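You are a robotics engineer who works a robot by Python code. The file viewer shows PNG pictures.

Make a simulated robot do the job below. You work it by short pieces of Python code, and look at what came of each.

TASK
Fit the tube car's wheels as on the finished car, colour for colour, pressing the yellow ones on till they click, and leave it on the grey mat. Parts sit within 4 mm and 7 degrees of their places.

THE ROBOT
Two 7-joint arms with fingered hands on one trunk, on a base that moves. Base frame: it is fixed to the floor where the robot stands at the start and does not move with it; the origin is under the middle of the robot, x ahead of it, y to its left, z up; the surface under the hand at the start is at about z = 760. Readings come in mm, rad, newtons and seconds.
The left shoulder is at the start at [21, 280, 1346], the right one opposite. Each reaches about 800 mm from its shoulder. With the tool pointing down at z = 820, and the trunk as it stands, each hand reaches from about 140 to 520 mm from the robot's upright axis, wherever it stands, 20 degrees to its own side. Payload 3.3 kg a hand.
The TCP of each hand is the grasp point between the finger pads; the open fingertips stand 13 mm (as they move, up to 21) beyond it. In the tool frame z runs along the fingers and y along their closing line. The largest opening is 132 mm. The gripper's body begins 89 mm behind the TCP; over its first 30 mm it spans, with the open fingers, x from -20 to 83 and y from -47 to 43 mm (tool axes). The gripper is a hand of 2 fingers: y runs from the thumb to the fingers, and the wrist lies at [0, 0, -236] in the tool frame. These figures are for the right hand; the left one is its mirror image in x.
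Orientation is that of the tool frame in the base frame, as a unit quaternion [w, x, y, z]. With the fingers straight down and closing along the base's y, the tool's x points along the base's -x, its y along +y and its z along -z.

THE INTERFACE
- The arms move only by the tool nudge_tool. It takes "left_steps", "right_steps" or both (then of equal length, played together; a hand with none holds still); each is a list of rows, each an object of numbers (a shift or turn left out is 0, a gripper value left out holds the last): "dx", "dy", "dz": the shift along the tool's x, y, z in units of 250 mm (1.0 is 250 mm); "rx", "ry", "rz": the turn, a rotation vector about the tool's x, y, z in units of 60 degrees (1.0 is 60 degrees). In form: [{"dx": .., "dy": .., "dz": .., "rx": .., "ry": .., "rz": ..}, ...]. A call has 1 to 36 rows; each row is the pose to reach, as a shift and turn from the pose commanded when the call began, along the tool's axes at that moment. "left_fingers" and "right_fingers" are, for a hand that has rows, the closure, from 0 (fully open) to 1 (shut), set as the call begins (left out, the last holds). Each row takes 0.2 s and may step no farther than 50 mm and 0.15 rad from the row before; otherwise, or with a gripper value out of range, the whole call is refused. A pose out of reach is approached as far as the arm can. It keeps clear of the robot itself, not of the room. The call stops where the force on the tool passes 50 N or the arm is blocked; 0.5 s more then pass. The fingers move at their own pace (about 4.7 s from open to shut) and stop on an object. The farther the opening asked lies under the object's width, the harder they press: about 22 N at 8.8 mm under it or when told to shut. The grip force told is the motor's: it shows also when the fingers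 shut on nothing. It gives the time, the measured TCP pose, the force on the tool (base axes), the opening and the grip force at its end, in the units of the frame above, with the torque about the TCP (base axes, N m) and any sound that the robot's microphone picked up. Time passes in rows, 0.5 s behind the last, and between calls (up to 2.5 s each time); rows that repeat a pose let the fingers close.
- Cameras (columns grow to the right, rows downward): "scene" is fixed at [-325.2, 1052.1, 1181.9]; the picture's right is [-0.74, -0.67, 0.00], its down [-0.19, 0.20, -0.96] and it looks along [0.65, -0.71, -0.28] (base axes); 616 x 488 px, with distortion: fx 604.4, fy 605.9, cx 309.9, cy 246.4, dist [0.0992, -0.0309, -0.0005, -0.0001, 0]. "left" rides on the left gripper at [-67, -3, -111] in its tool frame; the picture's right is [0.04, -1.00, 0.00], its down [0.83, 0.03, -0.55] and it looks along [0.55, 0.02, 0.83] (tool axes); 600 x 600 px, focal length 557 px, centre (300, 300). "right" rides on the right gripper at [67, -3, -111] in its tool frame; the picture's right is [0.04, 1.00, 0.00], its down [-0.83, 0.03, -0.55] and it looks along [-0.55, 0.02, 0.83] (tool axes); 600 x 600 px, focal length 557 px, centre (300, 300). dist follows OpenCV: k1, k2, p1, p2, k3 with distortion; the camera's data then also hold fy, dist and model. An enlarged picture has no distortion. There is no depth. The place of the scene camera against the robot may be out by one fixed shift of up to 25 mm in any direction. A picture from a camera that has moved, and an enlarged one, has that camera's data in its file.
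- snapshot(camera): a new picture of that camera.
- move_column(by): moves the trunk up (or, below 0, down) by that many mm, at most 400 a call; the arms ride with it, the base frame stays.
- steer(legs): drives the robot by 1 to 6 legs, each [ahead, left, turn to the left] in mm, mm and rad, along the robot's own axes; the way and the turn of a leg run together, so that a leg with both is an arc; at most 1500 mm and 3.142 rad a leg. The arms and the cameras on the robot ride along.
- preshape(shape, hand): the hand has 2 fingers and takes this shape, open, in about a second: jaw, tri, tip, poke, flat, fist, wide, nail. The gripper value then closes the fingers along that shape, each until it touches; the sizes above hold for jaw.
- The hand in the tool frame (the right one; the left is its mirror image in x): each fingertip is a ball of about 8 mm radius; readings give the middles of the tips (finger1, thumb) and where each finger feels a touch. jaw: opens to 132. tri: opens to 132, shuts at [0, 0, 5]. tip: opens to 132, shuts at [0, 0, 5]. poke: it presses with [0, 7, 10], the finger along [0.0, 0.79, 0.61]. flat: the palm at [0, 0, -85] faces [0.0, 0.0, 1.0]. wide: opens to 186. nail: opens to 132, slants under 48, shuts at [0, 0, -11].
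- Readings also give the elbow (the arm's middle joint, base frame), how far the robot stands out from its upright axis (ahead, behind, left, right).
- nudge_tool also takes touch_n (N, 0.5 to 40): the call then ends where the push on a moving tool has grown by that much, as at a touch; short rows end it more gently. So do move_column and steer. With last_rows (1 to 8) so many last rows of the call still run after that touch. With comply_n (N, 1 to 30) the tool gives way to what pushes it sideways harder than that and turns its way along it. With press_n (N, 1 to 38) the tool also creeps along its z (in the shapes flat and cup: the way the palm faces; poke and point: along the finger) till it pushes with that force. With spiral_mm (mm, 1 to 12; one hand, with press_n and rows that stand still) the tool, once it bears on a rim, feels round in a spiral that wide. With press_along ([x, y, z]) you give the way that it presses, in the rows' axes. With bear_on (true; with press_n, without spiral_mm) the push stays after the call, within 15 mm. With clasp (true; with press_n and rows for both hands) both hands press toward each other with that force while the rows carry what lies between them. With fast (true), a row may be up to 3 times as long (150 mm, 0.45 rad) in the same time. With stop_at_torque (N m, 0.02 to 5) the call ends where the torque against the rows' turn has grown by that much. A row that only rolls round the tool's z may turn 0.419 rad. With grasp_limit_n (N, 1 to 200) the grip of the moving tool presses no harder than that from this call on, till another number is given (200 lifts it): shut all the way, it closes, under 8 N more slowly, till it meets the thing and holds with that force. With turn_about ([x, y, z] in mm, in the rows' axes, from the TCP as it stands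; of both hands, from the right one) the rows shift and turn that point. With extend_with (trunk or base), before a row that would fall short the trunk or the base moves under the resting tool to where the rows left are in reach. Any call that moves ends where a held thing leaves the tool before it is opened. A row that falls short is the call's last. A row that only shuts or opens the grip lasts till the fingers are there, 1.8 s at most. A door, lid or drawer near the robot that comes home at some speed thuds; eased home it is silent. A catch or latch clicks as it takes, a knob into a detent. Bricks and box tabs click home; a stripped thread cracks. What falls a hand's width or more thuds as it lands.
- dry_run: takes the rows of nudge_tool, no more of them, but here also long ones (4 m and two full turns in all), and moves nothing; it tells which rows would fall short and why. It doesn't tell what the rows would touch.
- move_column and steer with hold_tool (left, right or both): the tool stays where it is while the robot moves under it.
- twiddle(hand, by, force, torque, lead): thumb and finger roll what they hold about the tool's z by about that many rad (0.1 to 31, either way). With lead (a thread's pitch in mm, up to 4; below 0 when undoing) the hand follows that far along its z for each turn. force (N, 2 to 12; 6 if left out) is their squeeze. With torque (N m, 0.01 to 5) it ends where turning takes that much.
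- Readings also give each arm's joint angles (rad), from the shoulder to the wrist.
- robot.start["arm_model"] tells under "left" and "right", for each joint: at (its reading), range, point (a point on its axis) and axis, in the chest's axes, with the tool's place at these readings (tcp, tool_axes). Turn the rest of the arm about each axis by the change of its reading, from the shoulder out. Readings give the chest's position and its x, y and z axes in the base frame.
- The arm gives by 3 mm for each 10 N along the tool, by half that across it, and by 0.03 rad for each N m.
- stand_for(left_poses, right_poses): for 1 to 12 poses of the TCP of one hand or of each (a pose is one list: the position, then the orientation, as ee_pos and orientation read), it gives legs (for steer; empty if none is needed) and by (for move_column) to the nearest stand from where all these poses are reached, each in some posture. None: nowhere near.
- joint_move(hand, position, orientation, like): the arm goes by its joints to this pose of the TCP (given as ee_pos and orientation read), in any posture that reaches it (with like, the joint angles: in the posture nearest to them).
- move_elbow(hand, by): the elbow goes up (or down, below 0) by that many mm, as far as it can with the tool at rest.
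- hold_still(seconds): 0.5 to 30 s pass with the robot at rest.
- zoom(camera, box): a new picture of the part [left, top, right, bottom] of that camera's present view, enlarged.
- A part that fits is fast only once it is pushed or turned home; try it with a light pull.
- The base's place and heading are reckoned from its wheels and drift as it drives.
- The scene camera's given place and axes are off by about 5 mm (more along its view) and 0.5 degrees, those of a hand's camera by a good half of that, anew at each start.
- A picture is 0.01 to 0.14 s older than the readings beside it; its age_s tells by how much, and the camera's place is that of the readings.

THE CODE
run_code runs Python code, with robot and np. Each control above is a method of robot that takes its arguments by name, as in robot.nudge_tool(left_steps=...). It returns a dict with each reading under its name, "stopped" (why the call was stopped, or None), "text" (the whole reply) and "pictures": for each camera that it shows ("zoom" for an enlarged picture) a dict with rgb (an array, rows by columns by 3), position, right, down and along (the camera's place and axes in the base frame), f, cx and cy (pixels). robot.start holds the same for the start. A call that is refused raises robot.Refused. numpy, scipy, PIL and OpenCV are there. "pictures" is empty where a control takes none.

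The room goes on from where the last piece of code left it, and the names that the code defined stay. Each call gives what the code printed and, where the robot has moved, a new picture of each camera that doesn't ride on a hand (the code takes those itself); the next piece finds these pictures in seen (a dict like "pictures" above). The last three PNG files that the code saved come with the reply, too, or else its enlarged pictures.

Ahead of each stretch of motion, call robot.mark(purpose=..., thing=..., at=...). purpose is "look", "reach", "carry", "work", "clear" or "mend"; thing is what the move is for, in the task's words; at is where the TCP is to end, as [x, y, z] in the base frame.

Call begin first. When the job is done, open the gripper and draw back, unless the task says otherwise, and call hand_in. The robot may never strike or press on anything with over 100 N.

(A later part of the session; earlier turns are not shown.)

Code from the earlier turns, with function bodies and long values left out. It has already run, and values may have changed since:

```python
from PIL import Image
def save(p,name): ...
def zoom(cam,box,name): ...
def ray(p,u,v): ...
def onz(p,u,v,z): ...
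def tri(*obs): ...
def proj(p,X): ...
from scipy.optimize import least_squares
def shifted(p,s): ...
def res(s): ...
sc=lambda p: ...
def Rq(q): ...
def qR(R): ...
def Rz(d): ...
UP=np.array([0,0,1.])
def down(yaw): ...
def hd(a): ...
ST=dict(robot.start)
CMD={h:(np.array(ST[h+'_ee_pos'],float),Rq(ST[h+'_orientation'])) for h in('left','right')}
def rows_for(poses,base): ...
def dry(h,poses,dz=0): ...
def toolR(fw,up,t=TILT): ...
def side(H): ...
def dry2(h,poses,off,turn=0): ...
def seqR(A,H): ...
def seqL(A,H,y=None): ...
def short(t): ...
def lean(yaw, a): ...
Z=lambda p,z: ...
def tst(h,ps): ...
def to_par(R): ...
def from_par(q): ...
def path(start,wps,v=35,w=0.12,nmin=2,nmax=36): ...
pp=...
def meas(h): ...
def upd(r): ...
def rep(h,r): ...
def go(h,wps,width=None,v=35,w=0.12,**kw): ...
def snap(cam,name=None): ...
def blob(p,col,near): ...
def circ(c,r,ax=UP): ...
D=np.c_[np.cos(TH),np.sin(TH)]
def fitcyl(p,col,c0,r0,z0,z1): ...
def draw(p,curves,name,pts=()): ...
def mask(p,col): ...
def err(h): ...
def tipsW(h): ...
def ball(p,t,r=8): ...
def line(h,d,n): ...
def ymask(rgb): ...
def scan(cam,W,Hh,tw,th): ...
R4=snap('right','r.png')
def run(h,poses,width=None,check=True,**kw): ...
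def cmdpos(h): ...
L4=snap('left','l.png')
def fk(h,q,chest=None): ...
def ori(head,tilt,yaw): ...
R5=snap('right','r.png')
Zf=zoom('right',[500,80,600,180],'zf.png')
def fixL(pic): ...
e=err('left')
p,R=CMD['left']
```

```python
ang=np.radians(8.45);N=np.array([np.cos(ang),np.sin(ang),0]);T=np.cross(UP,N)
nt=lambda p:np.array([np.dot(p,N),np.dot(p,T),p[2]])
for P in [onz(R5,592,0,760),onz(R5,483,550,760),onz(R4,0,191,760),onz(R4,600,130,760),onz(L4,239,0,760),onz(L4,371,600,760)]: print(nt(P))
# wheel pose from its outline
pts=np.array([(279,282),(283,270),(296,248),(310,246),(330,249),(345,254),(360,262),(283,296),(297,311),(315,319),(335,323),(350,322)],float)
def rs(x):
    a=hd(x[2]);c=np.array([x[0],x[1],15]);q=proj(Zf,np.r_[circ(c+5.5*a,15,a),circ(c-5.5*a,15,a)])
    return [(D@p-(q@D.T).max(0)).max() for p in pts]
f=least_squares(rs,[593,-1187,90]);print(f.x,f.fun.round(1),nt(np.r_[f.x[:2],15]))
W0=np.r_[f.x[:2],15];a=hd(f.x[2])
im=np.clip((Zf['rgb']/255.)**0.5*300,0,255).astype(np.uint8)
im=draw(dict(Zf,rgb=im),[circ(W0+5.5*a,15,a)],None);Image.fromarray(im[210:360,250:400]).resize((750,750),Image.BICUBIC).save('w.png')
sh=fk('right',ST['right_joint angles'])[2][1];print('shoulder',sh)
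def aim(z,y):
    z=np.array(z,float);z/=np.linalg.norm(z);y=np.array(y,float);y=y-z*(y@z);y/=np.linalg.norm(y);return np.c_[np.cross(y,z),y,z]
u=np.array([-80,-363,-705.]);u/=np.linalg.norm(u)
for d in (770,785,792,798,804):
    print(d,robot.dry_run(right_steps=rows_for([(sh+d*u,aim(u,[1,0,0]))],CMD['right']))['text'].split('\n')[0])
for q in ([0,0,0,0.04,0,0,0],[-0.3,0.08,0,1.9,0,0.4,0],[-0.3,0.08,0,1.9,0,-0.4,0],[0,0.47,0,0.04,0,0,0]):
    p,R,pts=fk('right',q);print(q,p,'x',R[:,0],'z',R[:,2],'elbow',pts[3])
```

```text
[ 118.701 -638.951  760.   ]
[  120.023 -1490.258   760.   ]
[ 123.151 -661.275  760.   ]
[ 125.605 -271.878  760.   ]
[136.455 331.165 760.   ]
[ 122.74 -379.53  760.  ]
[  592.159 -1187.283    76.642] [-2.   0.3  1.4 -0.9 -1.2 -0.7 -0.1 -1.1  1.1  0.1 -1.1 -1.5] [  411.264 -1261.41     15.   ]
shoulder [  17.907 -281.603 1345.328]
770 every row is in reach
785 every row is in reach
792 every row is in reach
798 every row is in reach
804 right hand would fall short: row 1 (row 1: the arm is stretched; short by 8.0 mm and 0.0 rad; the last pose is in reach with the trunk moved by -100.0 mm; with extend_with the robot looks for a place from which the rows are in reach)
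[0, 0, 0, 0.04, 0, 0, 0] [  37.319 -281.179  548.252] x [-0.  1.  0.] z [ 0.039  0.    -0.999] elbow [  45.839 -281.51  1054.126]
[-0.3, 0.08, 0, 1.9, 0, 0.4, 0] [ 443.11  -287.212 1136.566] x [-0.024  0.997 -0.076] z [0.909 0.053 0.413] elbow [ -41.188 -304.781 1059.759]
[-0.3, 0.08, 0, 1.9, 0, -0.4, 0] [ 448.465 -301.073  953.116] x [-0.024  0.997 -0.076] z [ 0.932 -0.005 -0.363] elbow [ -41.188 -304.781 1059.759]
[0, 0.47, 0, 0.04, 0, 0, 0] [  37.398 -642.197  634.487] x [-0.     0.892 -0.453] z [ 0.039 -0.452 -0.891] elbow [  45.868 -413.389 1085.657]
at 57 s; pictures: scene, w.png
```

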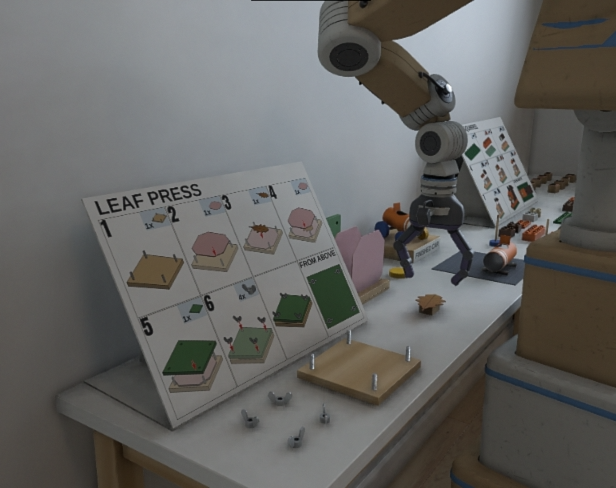

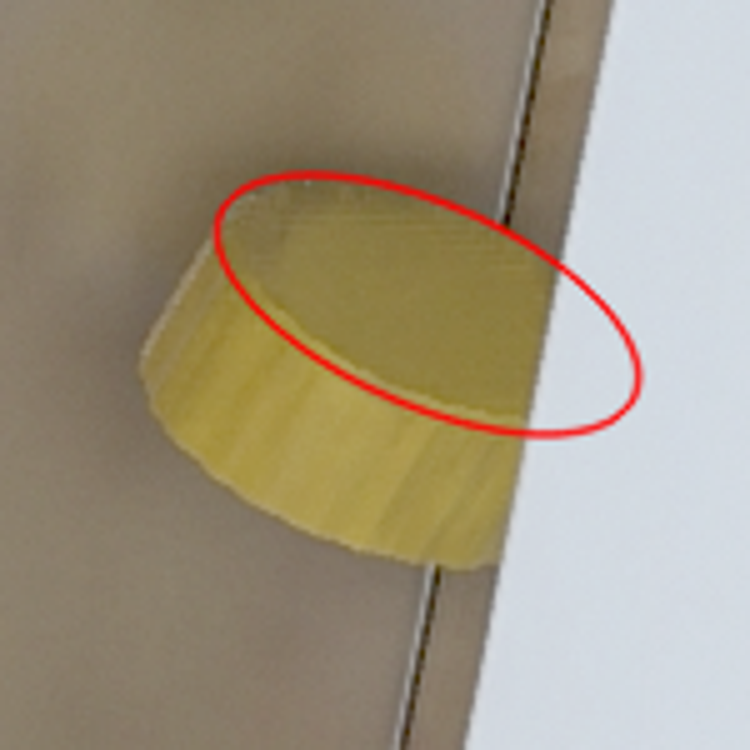

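```python
robot.mark(purpose='mend',thing='dropped small yellow wheel',at=[592,-1187,15])
r=go('left',[((270,120,960),down(80)),((370,40,1120),down(40))],width=120)
def pose2():
    x,y,a=ST['robot x, y, heading'];return np.array([x,y,0.]),a
def steer(legs,**kw):
    p0,a0=pose2();r=robot.steer(legs=[[float(v) for v in l] for l in legs],**kw);upd(r);p1,a1=pose2()
    Rr=Rz(np.degrees(a1-a0))
    for h in CMD:
        if kw.get('hold_tool') not in (h,'both'): CMD[h]=(Rr@(CMD[h][0]-p0)+p1,Rr@CMD[h][1])
    print('steer',r['stopped'],ST['robot x, y, heading'],'nt',nt(p1),'out',ST['stands out'],err('left'),err('right'));return r
def leg_to(P):
    p,a=pose2();d=Rz(-np.degrees(a))@(np.array(P,float)-p);return [d[0],d[1],0]
r=steer([leg_to(-285*N-150*T)])
qt=[-0.3,0.04,0,1.9,0,-0.42,1.57]
p,R,pts=fk('right',qt);print(p)
q0=np.array(ST['right_joint angles'])
print(np.array([np.r_[nt(fk('right',q0+(np.array(qt)-q0)*s)[0]),nt(fk('right',q0+(np.array(qt)-q0)*s)[2][3])] for s in np.linspace(0,1,7)]).round())
R6=snap('right','r.png');L7=snap('left','l.png')
```

```text
left t 59.9 stop: None pos [ 368.    38.8 1118.3] err [-2.  -1.2 -1.7] rot err deg [ 0.04 -0.11 -0.12]
   F [0.3, -0.5, -0.1] w 121.5 gf 0.0 tips [[0.1, 67.9, 5.7], [0.6, -69.1, 5.6]] q [2.028, -0.077, -1.888, 1.515, -1.237, 0.471, -0.848]
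steer None [-258.1, -192.9, -0.002] nt [-283.644 -152.879    0.   ] out [446.0, 284.0, 333.0, 620.0] [-4.715 -1.69  -1.5  ] [-1.297 -1.163 -2.4  ]
[ 186.03  -485.673  948.131]
[[-298. -758.  929. -454. -690. 1339.]
 [-131. -745.  944. -361. -723. 1341.]
 [  12. -609.  937. -280. -721. 1291.]
 [  96. -439.  961. -239. -684. 1210.]
 [ 147. -345. 1019. -248. -619. 1126.]
 [ 174. -383. 1036. -299. -533. 1070.]
 [ 113. -508.  948. -370. -437. 1059.]]
at 63 s; pictures: scene, r.png, l.png
```

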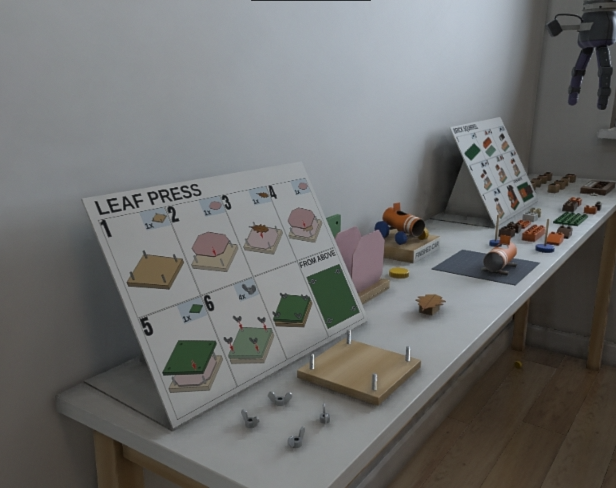

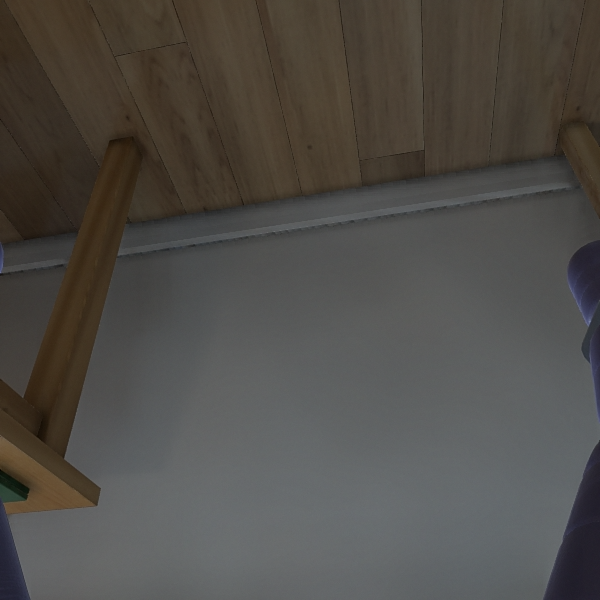

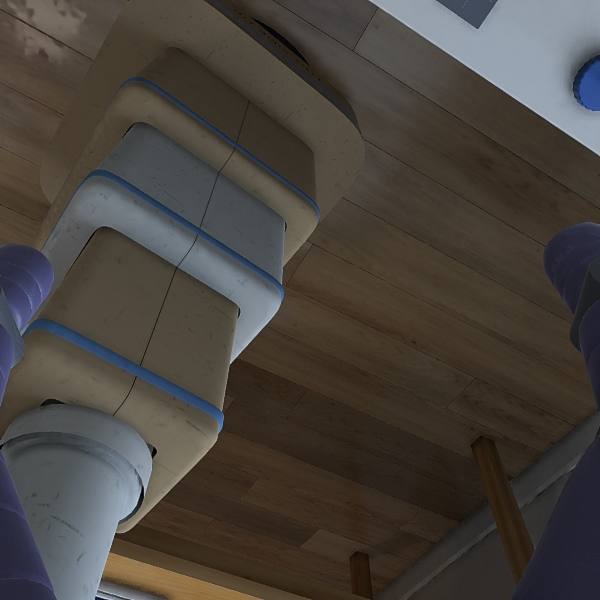

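```python
Zw=zoom('scene',[480,320,580,400],'z.png');Zq=zoom('scene',[516,110,616,270],'z2.png')
Image.fromarray(np.clip((Zw['rgb']/255.)**0.6*280,0,255).astype(np.uint8)).save('z.png')
m=ymask(Zw['rgb']);yy,xx=np.nonzero(m);print(xx.mean(),yy.mean())
X,e=tri((sc(Zw),xx.mean(),yy.mean()),(Zf,328,285));print(X,e,nt(X),nt(onz(sc(Zw),xx.mean(),yy.mean(),15)))
for z in (700,730,760): print('other table',nt(onz(R6,97,505,z)),nt(onz(R6,0,437,z)))
print('leg',nt(onz(R6,134,137,0)),nt(onz(R6,560,125,0)),'wall',nt(onz(R6,300,195,0)),nt(onz(R6,550,157,0)))
p,R,pts=fk('right',qt)
r=robot.joint_move(hand='right',position=[float(v) for v in p],orientation=[float(v) for v in qR(R)],like=qt);upd(r);CMD['right']=(p,Rq(qR(R)));rep('right',r);print(ST['stands out'],ST['right_elbow'])
```

```text
237.2749343832021 272.71522309711287
[  587.487 -1176.388    31.361] [2.95, 2.95] [  408.244 -1249.946    31.361] [  419.537 -1285.268    15.   ]
other table [ -759.284 -1474.232   700.   ] [ -764.533 -1226.926   700.   ]
other table [ -713.305 -1397.104   730.   ] [ -718.053 -1173.419   730.   ]
other table [ -667.326 -1319.976   760.   ] [ -671.573 -1119.911   760.   ]
leg [ -740.848 -1274.322     0.   ] [  137.992 -1423.904     0.   ] wall [ -428.781 -1497.794     0.   ] [  129.354 -1503.709     0.   ]
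right t 66.9 stop: None pos [ 186.5 -484.6  947. ] err [ 0.47   1.073 -1.131] rot err deg [ 0.06 -0.01  0.02]
   F [0.1, -0.4, -0.3] w 132.2 gf 0.1 tips [[-0.3, 74.2, 5.3], [0.2, -74.0, 4.7]] q [-0.318, 0.035, 0.012, 1.92, -0.016, -0.417, 1.573]
[464.0, 284.0, 335.0, 375.0] [-303.7, -483.6, 1059.0]
at 67 s; pictures: scene, z2.png, z.png
```

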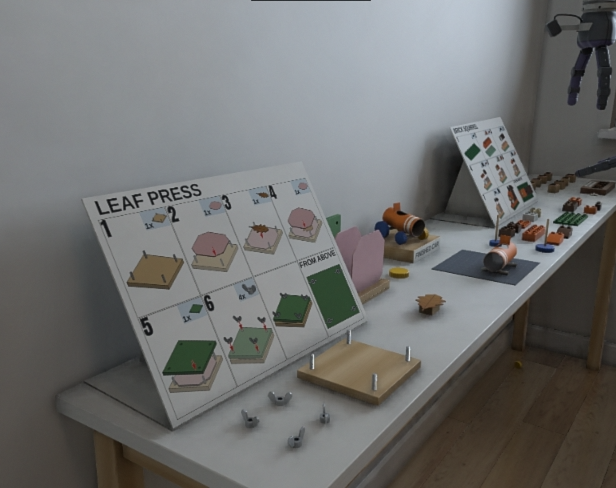

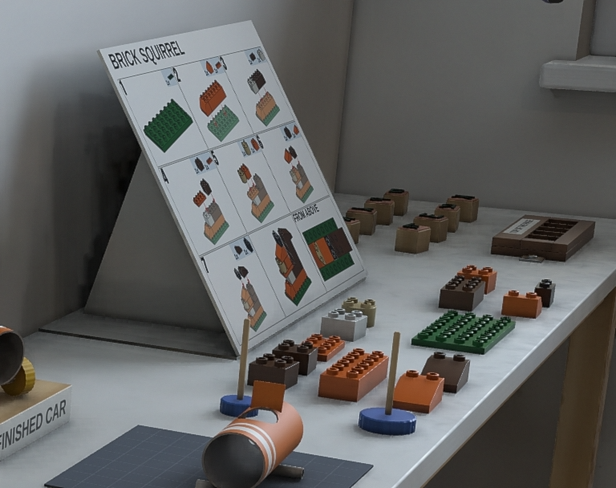

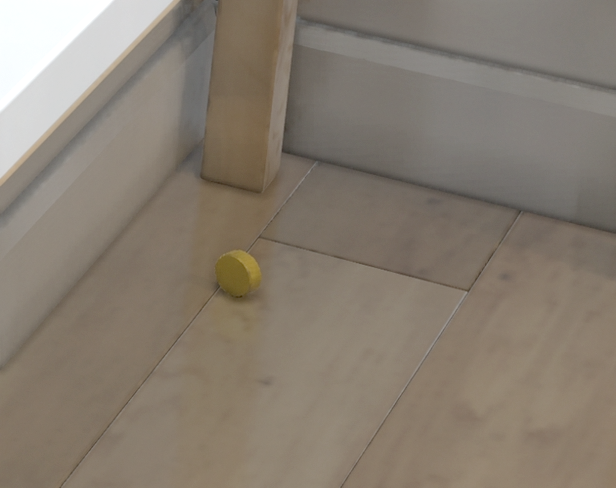

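```python
p,a=pose2();tgt=-284*N-1130*T;th=ang+np.pi/2-a
d=Rz(-np.degrees(a+th))@(tgt-p)
r=steer([[0,0,th],[d[0],d[1],0]])
R7=snap('right','r.png');L8=snap('left','l.png')
```

```text
steer None [-135.5, -1158.9, 1.691] nt [ -304.325 -1126.408     0.   ] out [464.0, 301.0, 335.0, 375.0] [ 1.402 -2.762 -1.1  ] [-2.861  1.668  0.469]
at 76 s; pictures: scene, r.png, l.png
```

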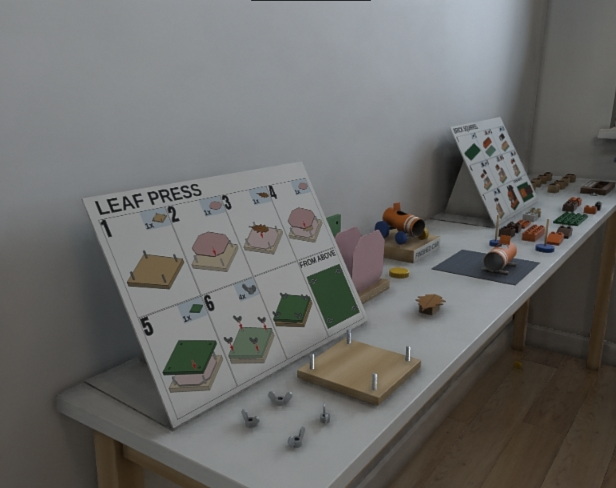

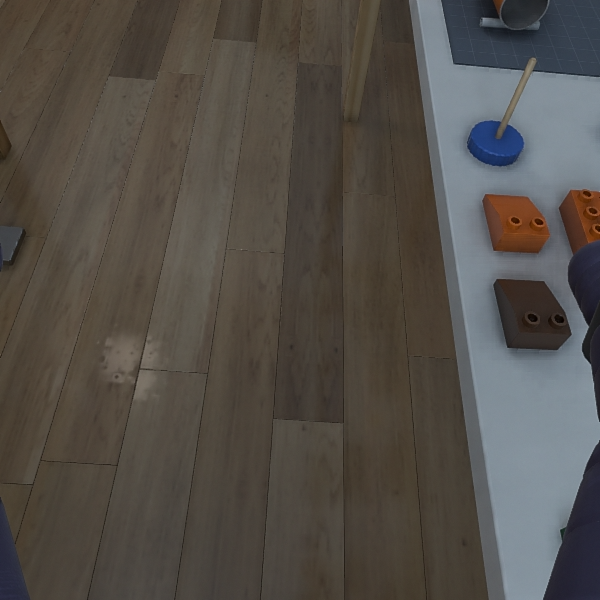

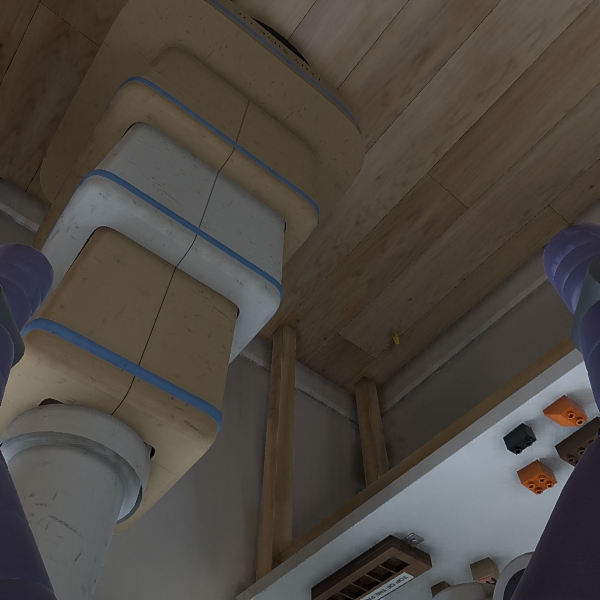

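```python
def rob(P):
    p,a=pose2();return Rz(-np.degrees(a))@(np.array(P,float)-p)
def wor(P):
    p,a=pose2();return Rz(np.degrees(a))@np.array(P,float)+p
def bright(p,name,g=0.6): Image.fromarray(np.clip((p['rgb']/255.)**g*280,0,255).astype(np.uint8)).save(name)
for uv in [(417,0),(460,300),(504,600)]: X=onz(R7,*uv,760);print('edge R',nt(X),rob(X))
for uv in [(245,600),(583,362)]: X=onz(L8,*uv,760);print('edge L',nt(X),rob(X))
print('blue large',onz(R7,498,137,771),'mat',onz(R7,453,63,762),onz(R4,571,173,762))
Zw2=zoom('left',[346,290,446,390],'w.png');bright(Zw2,'w.png')
m=ymask(Zw2['rgb']);yy,xx=np.nonzero(m);X=onz(Zw2,xx.mean(),yy.mean(),15);print('wheel',X,nt(X),rob(X))
for uv in [(297,360),(353,392),(258,335),(20,188)]: X=onz(L8,*uv,0);print('wall',nt(X),rob(X))
Ze=zoom('left',[230,420,410,600],'e.png');bright(Ze,'e.png')
Ze2=zoom('left',[420,420,600,600],'e2.png');bright(Ze2,'e2.png')
print([rob(x).round() for x in fk('right',ST['right_joint angles'])[2]],[rob(x).round() for x in fk('left',ST['left_joint angles'])[2]])
```

```text
edge R [ 132.035 -185.621  760.   ] [ 952.339 -410.54   760.   ]
edge R [ 117.186 -560.155  760.   ] [ 577.539 -405.91   760.   ]
edge R [ 110.791 -733.842  760.   ] [ 403.742 -404.255  760.   ]
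edge L [   68.708 -1454.496   760.   ] [-317.792 -381.843  760.   ]
edge L [ 103.848 -835.723  760.   ] [ 301.71  -400.093  760.   ]
blue large [ 227.087 -378.99   771.   ] mat [ 194.22  -270.919  762.   ] [ 191.422 -262.994  762.   ]
wheel [  565.815 -1225.948    15.   ] [  379.524 -1295.784    15.   ] [-150.662 -688.214   15.   ]
wall [  213.864 -1525.828     0.   ] [-385.139 -528.89     0.   ]
wall [  419.054 -1526.696     0.   ] [-380.41  -734.027    0.   ]
wall [   75.258 -1517.474     0.   ] [-380.568 -390.107    0.   ]
wall [ -611.1   -1489.059     0.   ] [-370.883  296.77     0.   ]
[array([  17., -213., 1346.]), array([  17., -279., 1346.]), array([ -10., -283., 1263.]), array([ -45., -290., 1060.]), array([ 154., -291., 1038.]), array([ 224., -290., 1041.]), array([ 275., -290., 1020.])] [array([  17.,  215., 1345.]), array([  17.,  281., 1345.]), array([  95.,  273., 1384.]), array([ 278.,  228., 1465.]), array([ 329.,   40., 1421.]), array([ 362.,   39., 1358.]), array([ 363.,   39., 1303.])]
at 76 s; pictures: w.png, e.png, e2.png
```

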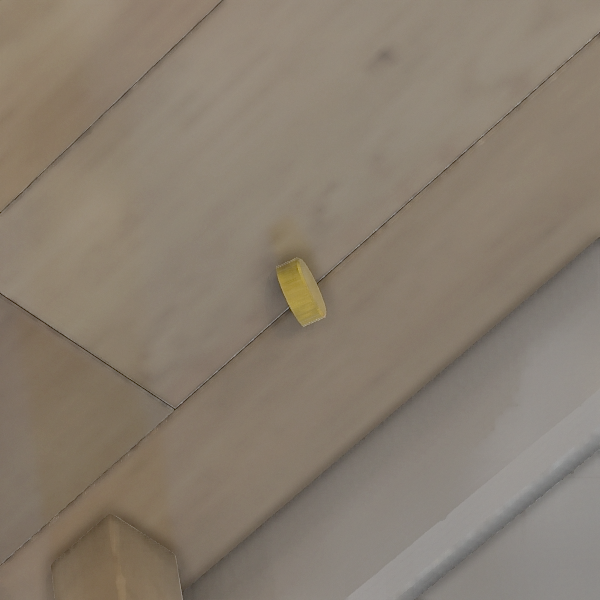

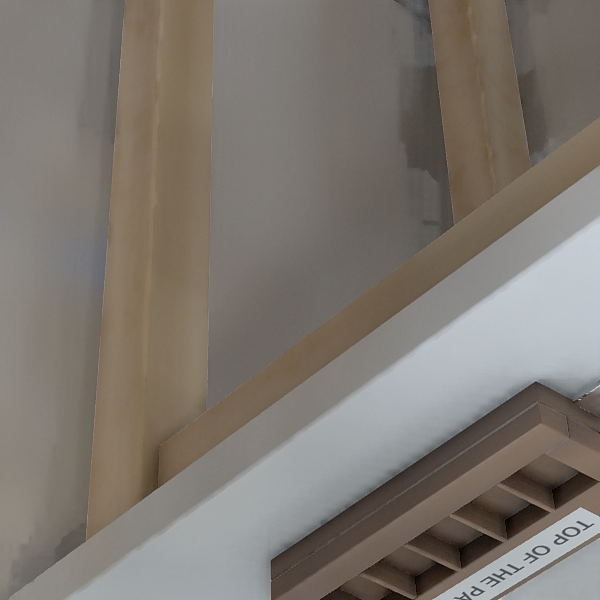

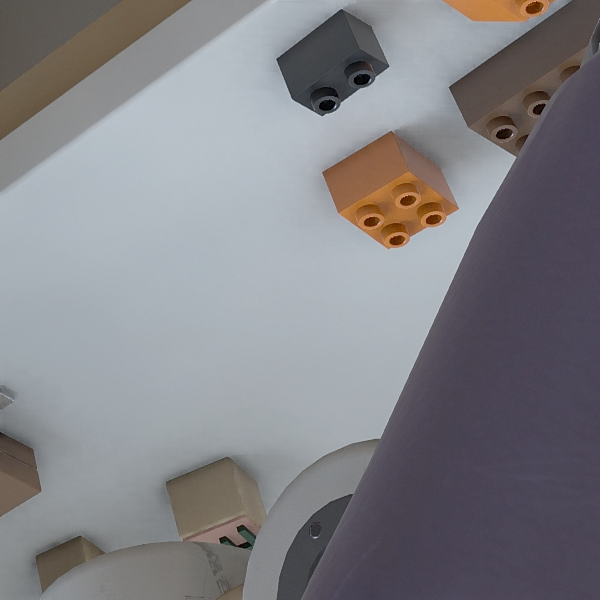

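```python
for uv in [(600,205),(40,600)]: print('top edge',rob(onz(Ze,*uv,759)))
def ony(p,u,v,y):
    o,d=ray(p,u,v);d=rob(o+d)-rob(o);o=rob(o);return o+d*(y-o[1])/d[1]
print('lower edge',ony(Ze,600,165,-396),ony(Ze,5,600,-392))
print('leg foot',rob(onz(L8,274,331,0)),rob(onz(L8,287,324,0)),rob(onz(L8,297,333,0)))
for y in (-415,-425): print('apron',ony(Ze,160,445,y),ony(Ze,600,120,y-4))
def column(by,**kw):
    z0=ST['chest position'][2];r=robot.move_column(by=by,**kw);upd(r);dz=ST['chest position'][2]-z0
    if abs(dz-by)<3: dz=by
    for h in CMD:
        if kw.get('hold_tool') not in (h,'both'): CMD[h]=(CMD[h][0]+[0,0,dz],CMD[h][1])
    print('column',r['stopped'],ST['chest position'],ST['trunk travel left (down, up)'],ST['stands out'],err('left'),err('right'),ST['right_contact_force']);return r
r=column(-400)
if not r['stopped']: r=column(-226)
L9=snap('left');bright(L9,'l.png');R8=snap('right');bright(R8,'r.png');print(ST['right_joint angles'])
```

```text
top edge [  42.824 -390.243  759.   ]
top edge [-322.226 -379.131  759.   ]
lower edge [  42.098 -396.     736.409] [-376.061 -392.     731.731]
leg foot [-342.556 -416.875    0.   ] [-301.877 -430.866    0.   ] [-309.397 -470.847    0.   ]
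apron [-280.399 -415.     687.777] [  28.502 -419.     691.97 ]
apron [-294.621 -425.     676.816] [  20.598 -429.     681.182]
column None [-139.7, -1121.6, 945.1] [-227.0, 534.0] [464.0, 301.0, 334.0, 374.0] [ 0.302 -2.762  0.3  ] [-1.561  2.368  1.369] [0.1, -0.1, -0.2]
column None [-146.4, -1067.0, 718.3] [-1.0, 760.0] [463.0, 301.0, 333.0, 374.0] [ 0.102 -1.962 -0.7  ] [-0.761  1.768  1.269] [-0.1, 0.8, 0.0]
[-0.183, -0.073, 0.124, 2.138, -0.143, -0.319, 1.538]
at 85 s; pictures: scene, l.png, r.png
```

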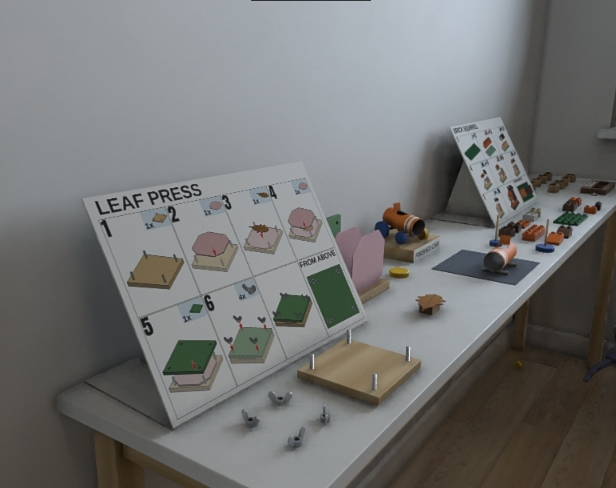

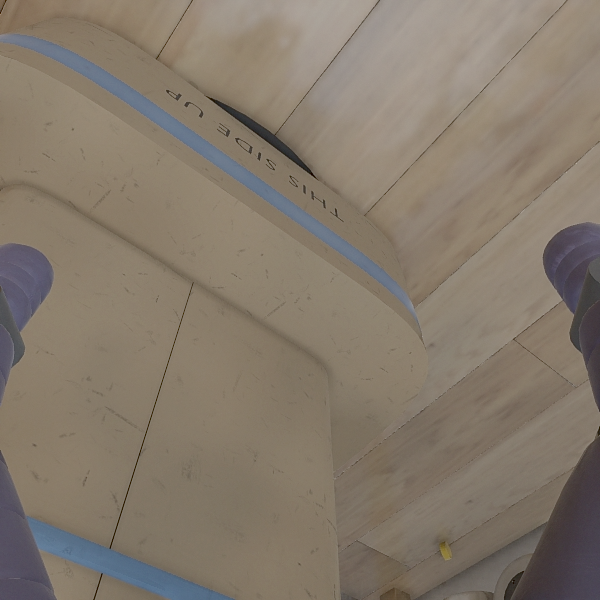

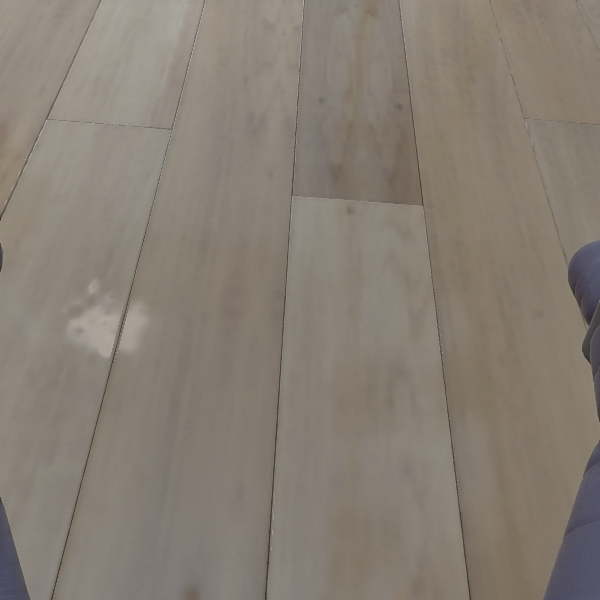

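```python
Zw3=zoom('left',[396,499,496,599],'w.png');bright(Zw3,'w.png')
m=ymask(Zw3['rgb']);y3,x3=np.nonzero(m);X=onz(Zw3,x3.mean(),y3.mean(),15);print('wheel',rob(X),rob(tri((Zw3,x3.mean(),y3.mean()),(Zw2,301,292))[0]))
Wf=X
print(ST['chest axes']);P=[rob(x) for x in fk('right',ST['right_joint angles'])[2]];print(np.round(P))
print(np.round([rob(x) for x in fk('left',ST['left_joint angles'])[2]]))
for th in (20,25,30,35):
    s=Rz(-th)@P[1]+[-30,0,0];print(th,s,np.linalg.norm(s-rob(X)))
```

```text
wheel [-155.162 -689.747   15.   ] [-150.509 -686.663   18.232]
[[-0.1094, 0.8959, -0.4306], [-0.9927, -0.1208, 0.0008], [-0.0513, 0.4276, 0.9025]]
[[ 106. -212.  713.]
 [ 106. -278.  713.]
 [  55. -272.  642.]
 [ -41. -261.  461.]
 [ 153. -289.  421.]
 [ 224. -289.  416.]
 [ 275. -289.  396.]]
[[105. 216. 713.]
 [105. 282. 713.]
 [187. 279. 743.]
 [378. 244. 813.]
 [341.  48. 800.]
 [362.  40. 733.]
 [363.  41. 678.]]
20 [ -25.465 -297.948  713.01 ] 810.8917260509533
25 [ -51.45  -297.209  713.01 ] 807.5020176453035
30 [ -77.272 -294.209  713.01 ] 806.0613044109971
35 [-102.734 -288.969  713.01 ] 806.5909976651174
at 85 s; pictures: w.png
```

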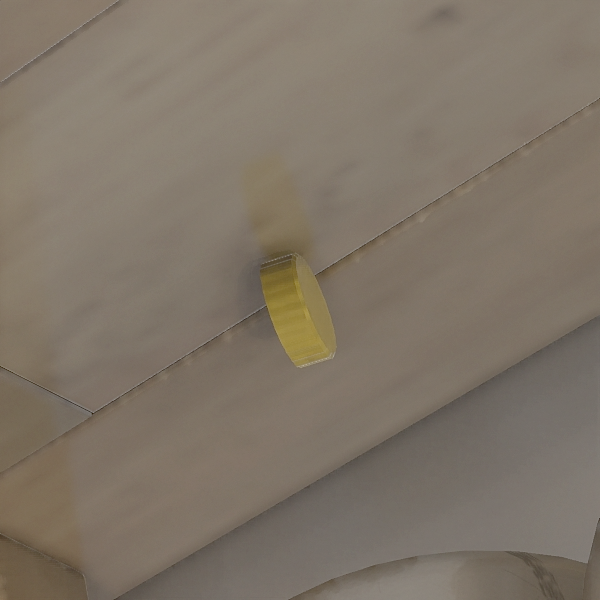

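```python
p,a=pose2();EDGE=(wor((0,-394,760)),Rz(np.degrees(a)-0.8)@np.array([0,-1.,0]));WALL=(wor((-378,0,0)),Rz(np.degrees(a)-0.8)@np.array([-1.,0,0]))
Wf=wor((-153,-688.5,15))
th=np.radians(-27);d=Rz(13.5)@np.array([-30,0,0.])
r=steer([[d[0],d[1],th]])
def clear():
    P=fk('right',ST['right_joint angles'])[2];print('edge gap of shoulder centre',(EDGE[0]-P[1])@EDGE[1],'elbow',(EDGE[0]-P[3])@EDGE[1],P[3][2],'base to wall',(WALL[0]-pose2()[0])@WALL[1],'wheel dist',np.linalg.norm(P[1]-Wf));return P[1]
sh=clear();u=(Wf-sh)/np.linalg.norm(Wf-sh);RF=aim(u,-hd(75.5));print(u,RF[:,0])
pre=Wf-u*65
p0,R0_=CMD['right'];print(rob(p0),rob(pre),to_par(R0_),to_par(RF))
mid=((p0+pre)/2+wor((50,-40,-10))-wor((0,0,0)),from_par((to_par(R0_)+to_par(RF))/2))
pp=path(CMD['right'],[mid,(pre,RF)],v=30,w=0.1);print(len(pp),tst('right',pp+[(Wf-u*10,RF)]))
```

```text
steer None [-131.5, -1188.4, 1.231] nt [ -304.703 -1156.176     0.   ] out [463.0, 299.0, 334.0, 374.0] [ 1.689 -2.853 -1.   ] [ 0.851 -1.895  1.269]
edge gap of shoulder centre 95.90712839016167 elbow 175.96845021821957 462.18349918278426 base to wall 347.7081370934299 wheel dist 806.7424995558057
[ 0.495 -0.056 -0.867] [ 0.841 -0.218  0.495]
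[ 444.119 -292.024  322.131] [ 188.231 -639.514   71.348] [ 1.111 -0.396 -1.872] [-0.059 -0.519  2.907]
Traceback (most recent call last):
  File "code48", line 11, in <module>
    pp=path(CMD['right'],[mid,(pre,RF)],v=30,w=0.1);print(len(pp),tst('right',pp+[(Wf-u*10,RF)]))
                                                                  ~~~^^^^^^^^^^^^^^^^^^^^^^^^^^^
  File "code12", line 5, in tst
    def tst(h,ps): return robot.dry_run(**{h+'_steps':rows_for(ps,CMD[h])})['text'].split('\n')[0][:170]
                          ~~~~~~~~~~~~~^^^^^^^^^^^^^^^^^^^^^^^^^^^^^^^^^^^^
Refused: the rows must be a list of 1 to 36 entries
at 86 s; pictures: scene
```

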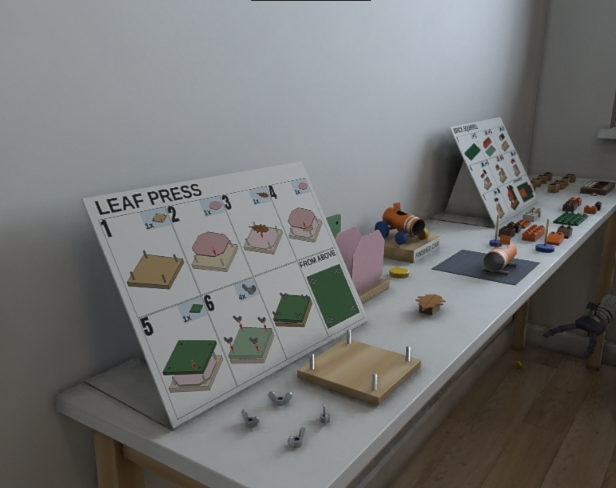

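```python
pp=path(CMD['right'],[(pre,RF)],v=28,w=0.1);print(len(pp),tst('right',pp+[(Wf-u*10,RF)]))
k=int(len(pp)*0.6)
r=run('right',pp[:k],width=45);clear()
P=fk('right',ST['right_joint angles'])[2]
if (EDGE[0]-P[3])@EDGE[1]>60 and not r['stopped']:
    r=run('right',pp[k:]);clear()
R9=snap('right');bright(R9,'r.png');Zw=zoom('scene',[480,310,580,390],'z.png');bright(Zw,'z.png')
```

```text
22 every row is in reach
right t 90.2 stop: None pos [  440.3 -1082.3   169.8] err [ 2.09   0.363 -0.868] rot err deg [ 0.41  0.14 -0.34]
   F [-0.5, -1.1, -1.1] w 44.3 gf 0.0 tips [[0.0, 29.9, 4.8], [0.4, -31.5, 4.7]] q [-0.213, 0.093, 0.538, 1.827, -0.3, -0.609, 2.426]
edge gap of shoulder centre 95.4434078130912 elbow 126.43284622681453 470.4294904512964 base to wall 347.7081370934299 wheel dist 806.2907405639843
right t 92.4 stop: None pos [  535.1 -1224.6    69.9] err [ 0.916 -0.522 -1.448] rot err deg [ 0.67  0.03 -0.29]
   F [-0.5, 0.4, 0.7] w 44.4 gf 0.1 tips [[0.0, 29.9, 4.8], [0.4, -31.5, 4.7]] q [0.08, 0.202, 0.674, 1.143, -0.019, -0.585, 2.522]
edge gap of shoulder centre 95.4524363375938 elbow 61.97991681590387 441.7490643654374 base to wall 347.7081370934299 wheel dist 805.2436159654225
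at 92 s; pictures: scene, r.png, z.png
```

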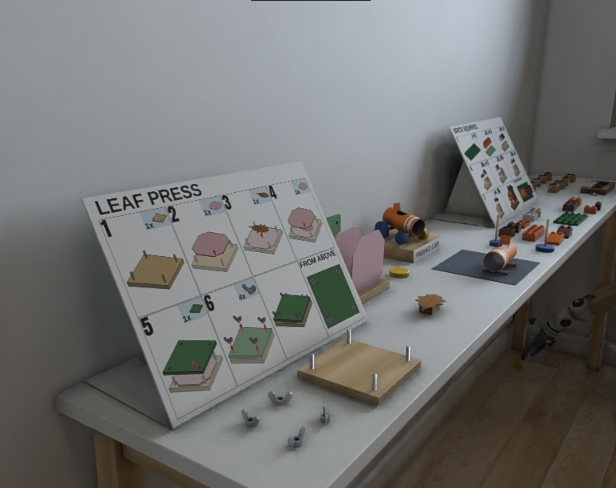

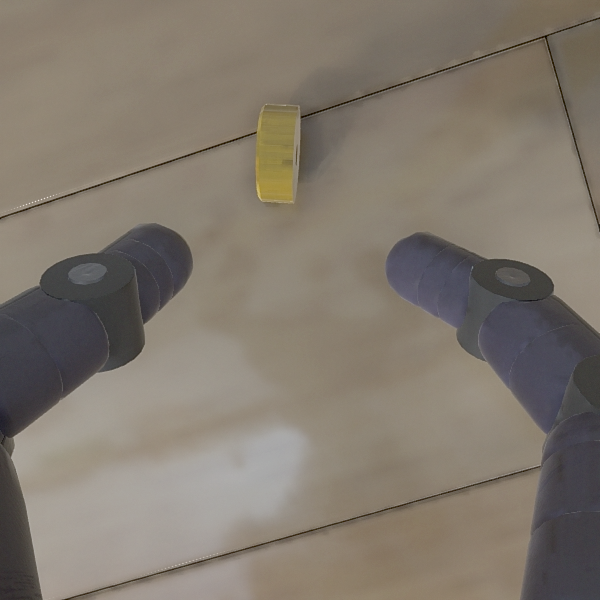

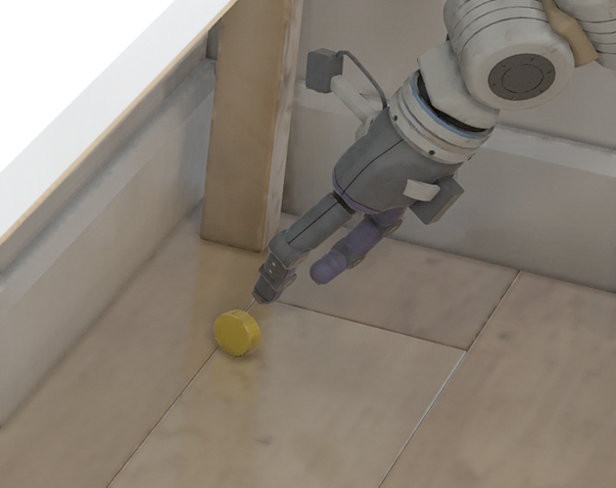

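```python
Zr=zoom('right',[208,85,348,225],'zr.png');bright(Zr,'zr.png')
im=np.clip((R9['rgb']/255.)**0.6*280,0,255).astype(np.uint8)
im=draw(dict(R9,rgb=im),[ball(R9,t) for t in tipsW('right')],None);Image.fromarray(im[90:330,90:490]).resize((1200,720),Image.BICUBIC).save('r.png')
c=onz(R9,278.5,153.5,15);print(c,Wf,np.linalg.norm(c-clear()))
a1=onz(R9,300.5,106,15);a2=onz(R9,294,203,15);print(np.degrees(np.arctan2(*(a2-a1)[[1,0]])),np.linalg.norm(a2-a1),np.linalg.norm(onz(R9,263,105,15)-a1))
```

```text
edge gap of shoulder centre 95.4524363375938 elbow 61.97991681590387 441.7490643654374 base to wall 347.7081370934299 wheel dist 805.2436159654225
[  575.185 -1221.678    15.   ] [  566.379 -1227.735    15.   ] 809.33561483717
165.34197392443517 31.25236100427982 12.240020728633901
at 92 s; pictures: zr.png, r.png
```

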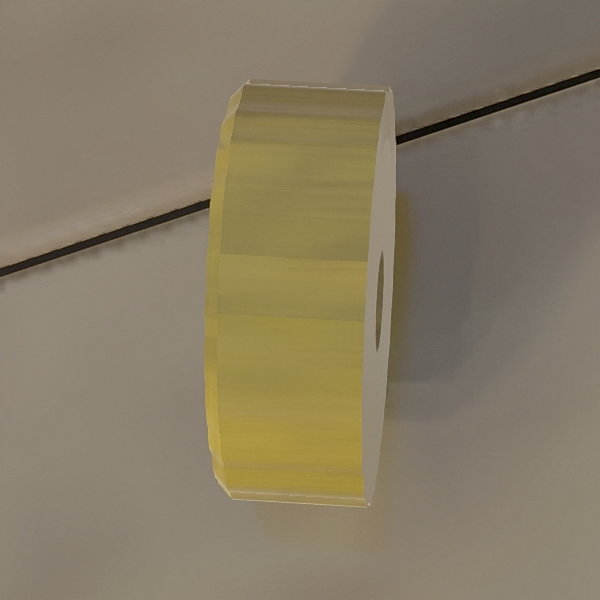

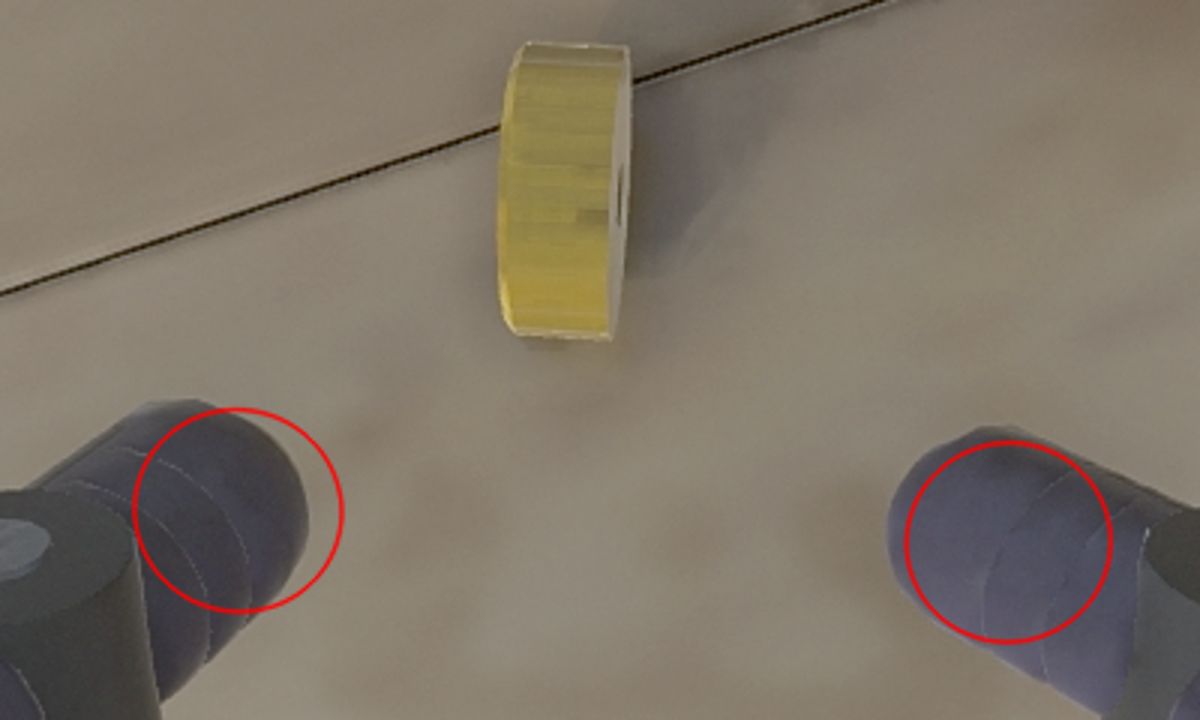

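```python
fix=fixL
Wf=onz(fix(R9),278.5,153.5,15);sh=clear();u=(Wf-sh)/np.linalg.norm(Wf-sh);RF=aim(u,-hd(75.3));e=err('right')
for s in (8,10,12,14):
    pp=path(CMD['right'],[(Wf-u*35-e,RF),(Wf-u*s-e,RF)],v=9);t=tst('right',pp);print(s,t)
pp=path(CMD['right'],[(Wf-u*35-e,RF),(Wf-u*11-e,RF)],v=9)
r=run('right',pp,width=32,check=False);clear()
R10=zoom('right',[140,110,440,410],'r.png');bright(R10,'r.png');Zw=zoom('scene',[480,320,560,390],'z.png');bright(Zw,'z.png')
p,R=meas('right');print(R.T@(Wf-p))
```

```text
edge gap of shoulder centre 95.4524363375938 elbow 61.97991681590387 441.7490643654374 base to wall 347.7081370934299 wheel dist 809.2326687272515
8 every row is in reach
10 every row is in reach
12 every row is in reach
14 every row is in reach
right t 94.5 stop: None pos [  569.3 -1222.3    23.4] err [ 0.961  0.28  -2.537] rot err deg [ 0.63  0.04 -0.17]
   F [-0.4, -0.5, -1.1] w 30.7 gf 0.0 tips [[-0.7, 23.6, 5.2], [0.3, -24.0, 5.5]] q [0.372, 0.394, 0.632, 0.463, -0.016, -0.232, 2.468]
edge gap of shoulder centre 95.14461778935654 elbow -21.011613425489593 449.4888578252426 base to wall 347.7081370934299 wheel dist 809.0111873829015
[ 0.718  0.786 10.07 ]
at 95 s; pictures: scene, r.png, z.png
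```

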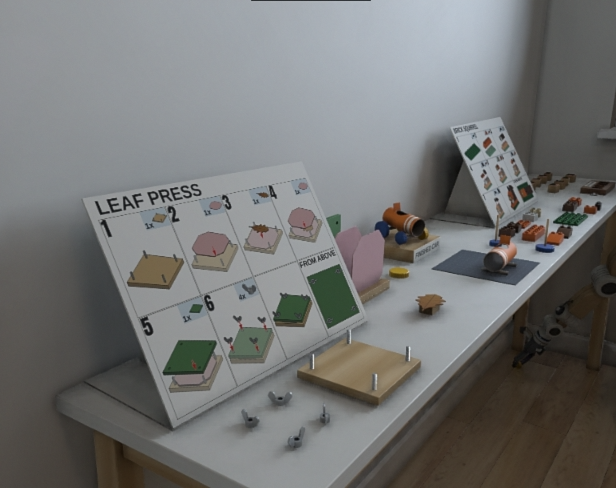

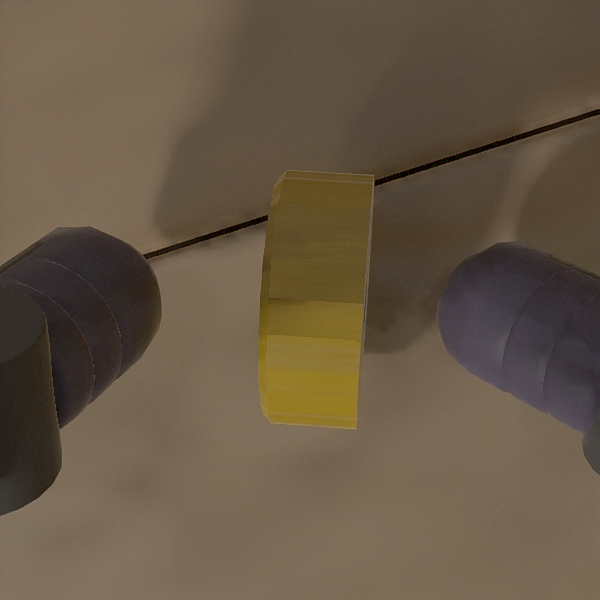

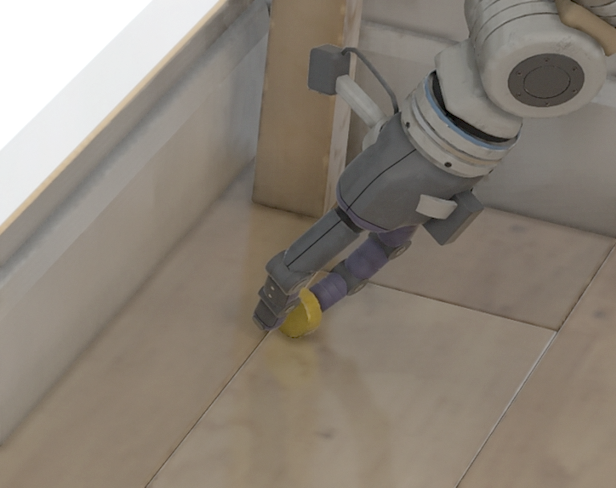

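```python
p,R=CMD['right'];p2=p+1.8*R[:,1]+[0,0,-2.5]
r=run('right',[(p2,R)]*6,width=0,grasp_limit_n=7)
Ra=zoom('right',[140,110,440,410],'ra.png');bright(Ra,'ra.png')
r=run('right',line('right',-u*20,4))
Rb=zoom('right',[140,110,440,410],'rb.png');bright(Rb,'rb.png');Zw=zoom('scene',[480,320,560,390],'z.png');bright(Zw,'z.png')
```

```text
right t 96.2 stop: None pos [  567.9 -1224.8    20.7] err [-0.053 -0.466 -2.613] rot err deg [ 0.47  0.32 -0.33]
   F [-0.4, -0.2, -0.6] w 6.5 gf 6.9 tips [[0.5, 11.3, 4.7], [0.1, -11.0, 4.5]] q [0.393, 0.407, 0.628, 0.41, -0.014, -0.204, 2.464]
   right_touch: [[-0.4, 6.6, 3.8], [0.2, -5.1, 3.8]]
right t 97.3 stop: None pos [  558.  -1222.6    37. ] err [ 0.116  0.744 -3.565] rot err deg [ 0.36  0.33 -0.36]
   F [-0.4, 0.6, 0.4] w 6.0 gf 6.9 tips [[0.5, 11.3, 4.7], [0.3, -10.2, 4.4]] q [0.241, 0.305, 0.665, 0.771, -0.016, -0.393, 2.485]
   right_touch: [[-1.3, 6.0, 4.2], [0.4, -4.7, 3.5]]
at 97 s; pictures: scene, ra.png, rb.png, z.png
```

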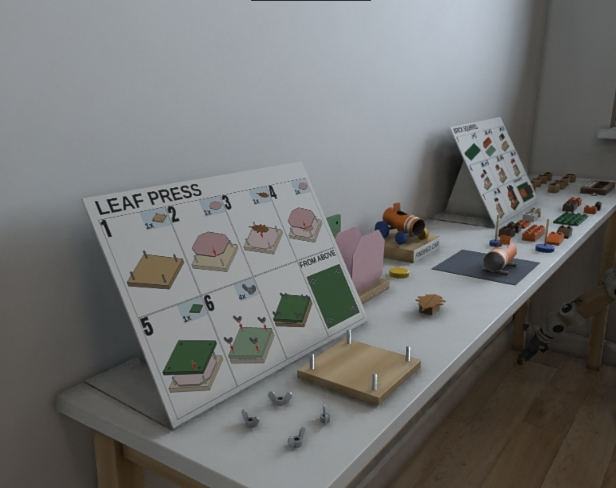

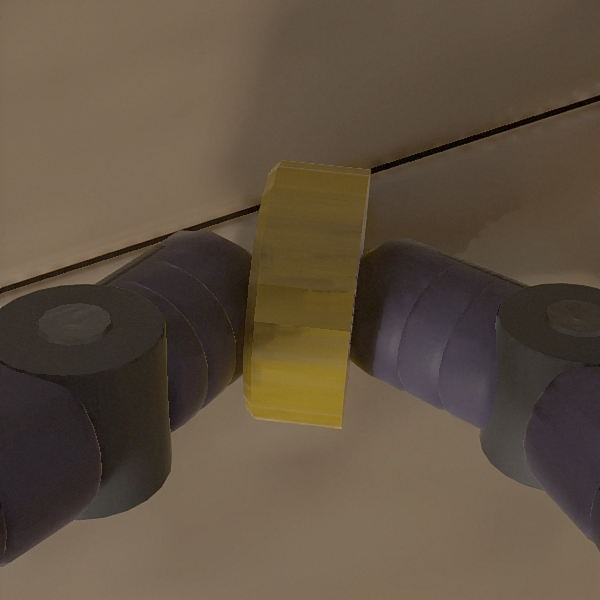

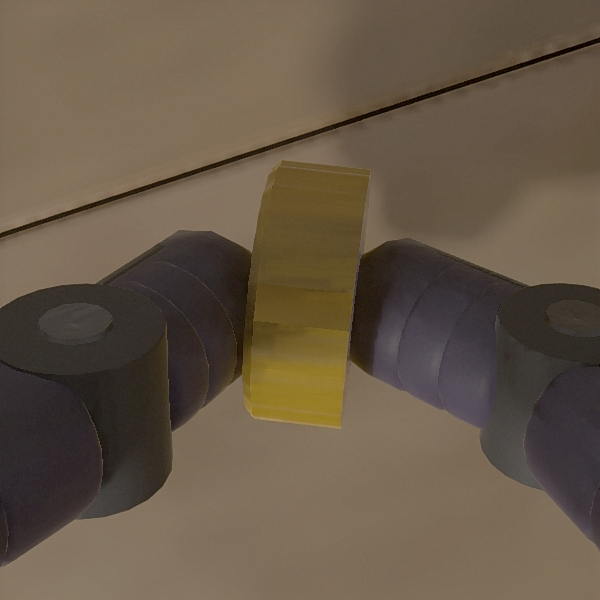

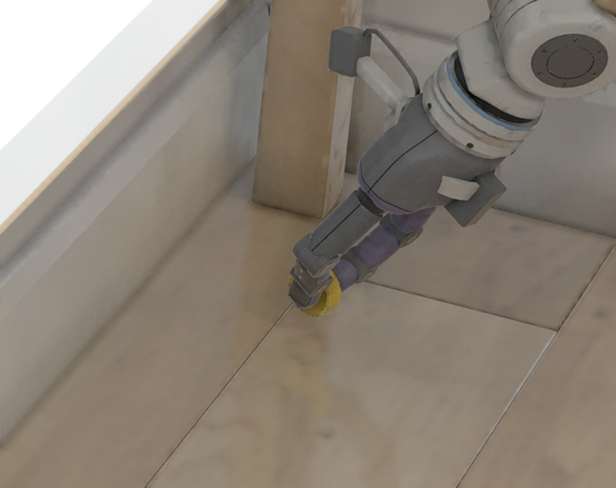

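```python
robot.mark(purpose='mend',thing='small yellow wheel, back to the table',at=[300,0,780])
r=go('right',[(Wf-u*80,RF),(p0+[0,0,0],R0_)],v=28,w=0.1);clear();print(ST['stands out'])
p,a=pose2();ta=np.arctan2(EDGE[1][1],EDGE[1][0])+np.pi/2;th=ta-a
dW=60*np.array([np.cos(ta),np.sin(ta),0])-10*EDGE[1];d=Rz(-np.degrees(a+th/2))@dW
r=steer([[d[0],d[1],th]]);clear()
print('centre to edge',(EDGE[0]-pose2()[0])@EDGE[1],np.degrees(pose2()[1]-ta))
Rb=zoom('right',[140,110,440,410],'rb.png');bright(Rb,'rb.png')
```

```text
right t 103.2 stop: None pos [ 296.5 -867.9  323.5] err [ 4.651 -0.895  1.369] rot err deg [ 0.35 -0.15 -0.19]
   F [1.1, -0.2, 0.6] w 6.0 gf 7.2 tips [[0.5, 11.3, 4.7], [0.3, -10.2, 4.4]] q [-0.173, -0.103, 0.162, 2.131, -0.194, -0.319, 1.527]
   right_touch: [[-0.3, 5.7, 3.7], [0.0, -5.1, 3.8]]
edge gap of shoulder centre 97.39132221964287 elbow 183.10415628977194 460.7443491334996 base to wall 347.7081370934299 wheel dist 811.0250073326636
[465.0, 299.0, 333.0, 346.0]
steer None [-147.9, -1129.4, 1.663] nt [ -312.256 -1095.406     0.   ] out [465.0, 288.0, 333.0, 346.0] [ 1.233 -1.83  -1.4  ] [1.008 1.38  0.569]
edge gap of shoulder centre 122.76735074524855 elbow 139.37302781081524 461.53182710286836 base to wall 408.11455618365085 wheel dist 863.4898195064952
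centre to edge 403.2164824067787 -0.8042818263663053
at 105 s; pictures: scene, rb.png
```

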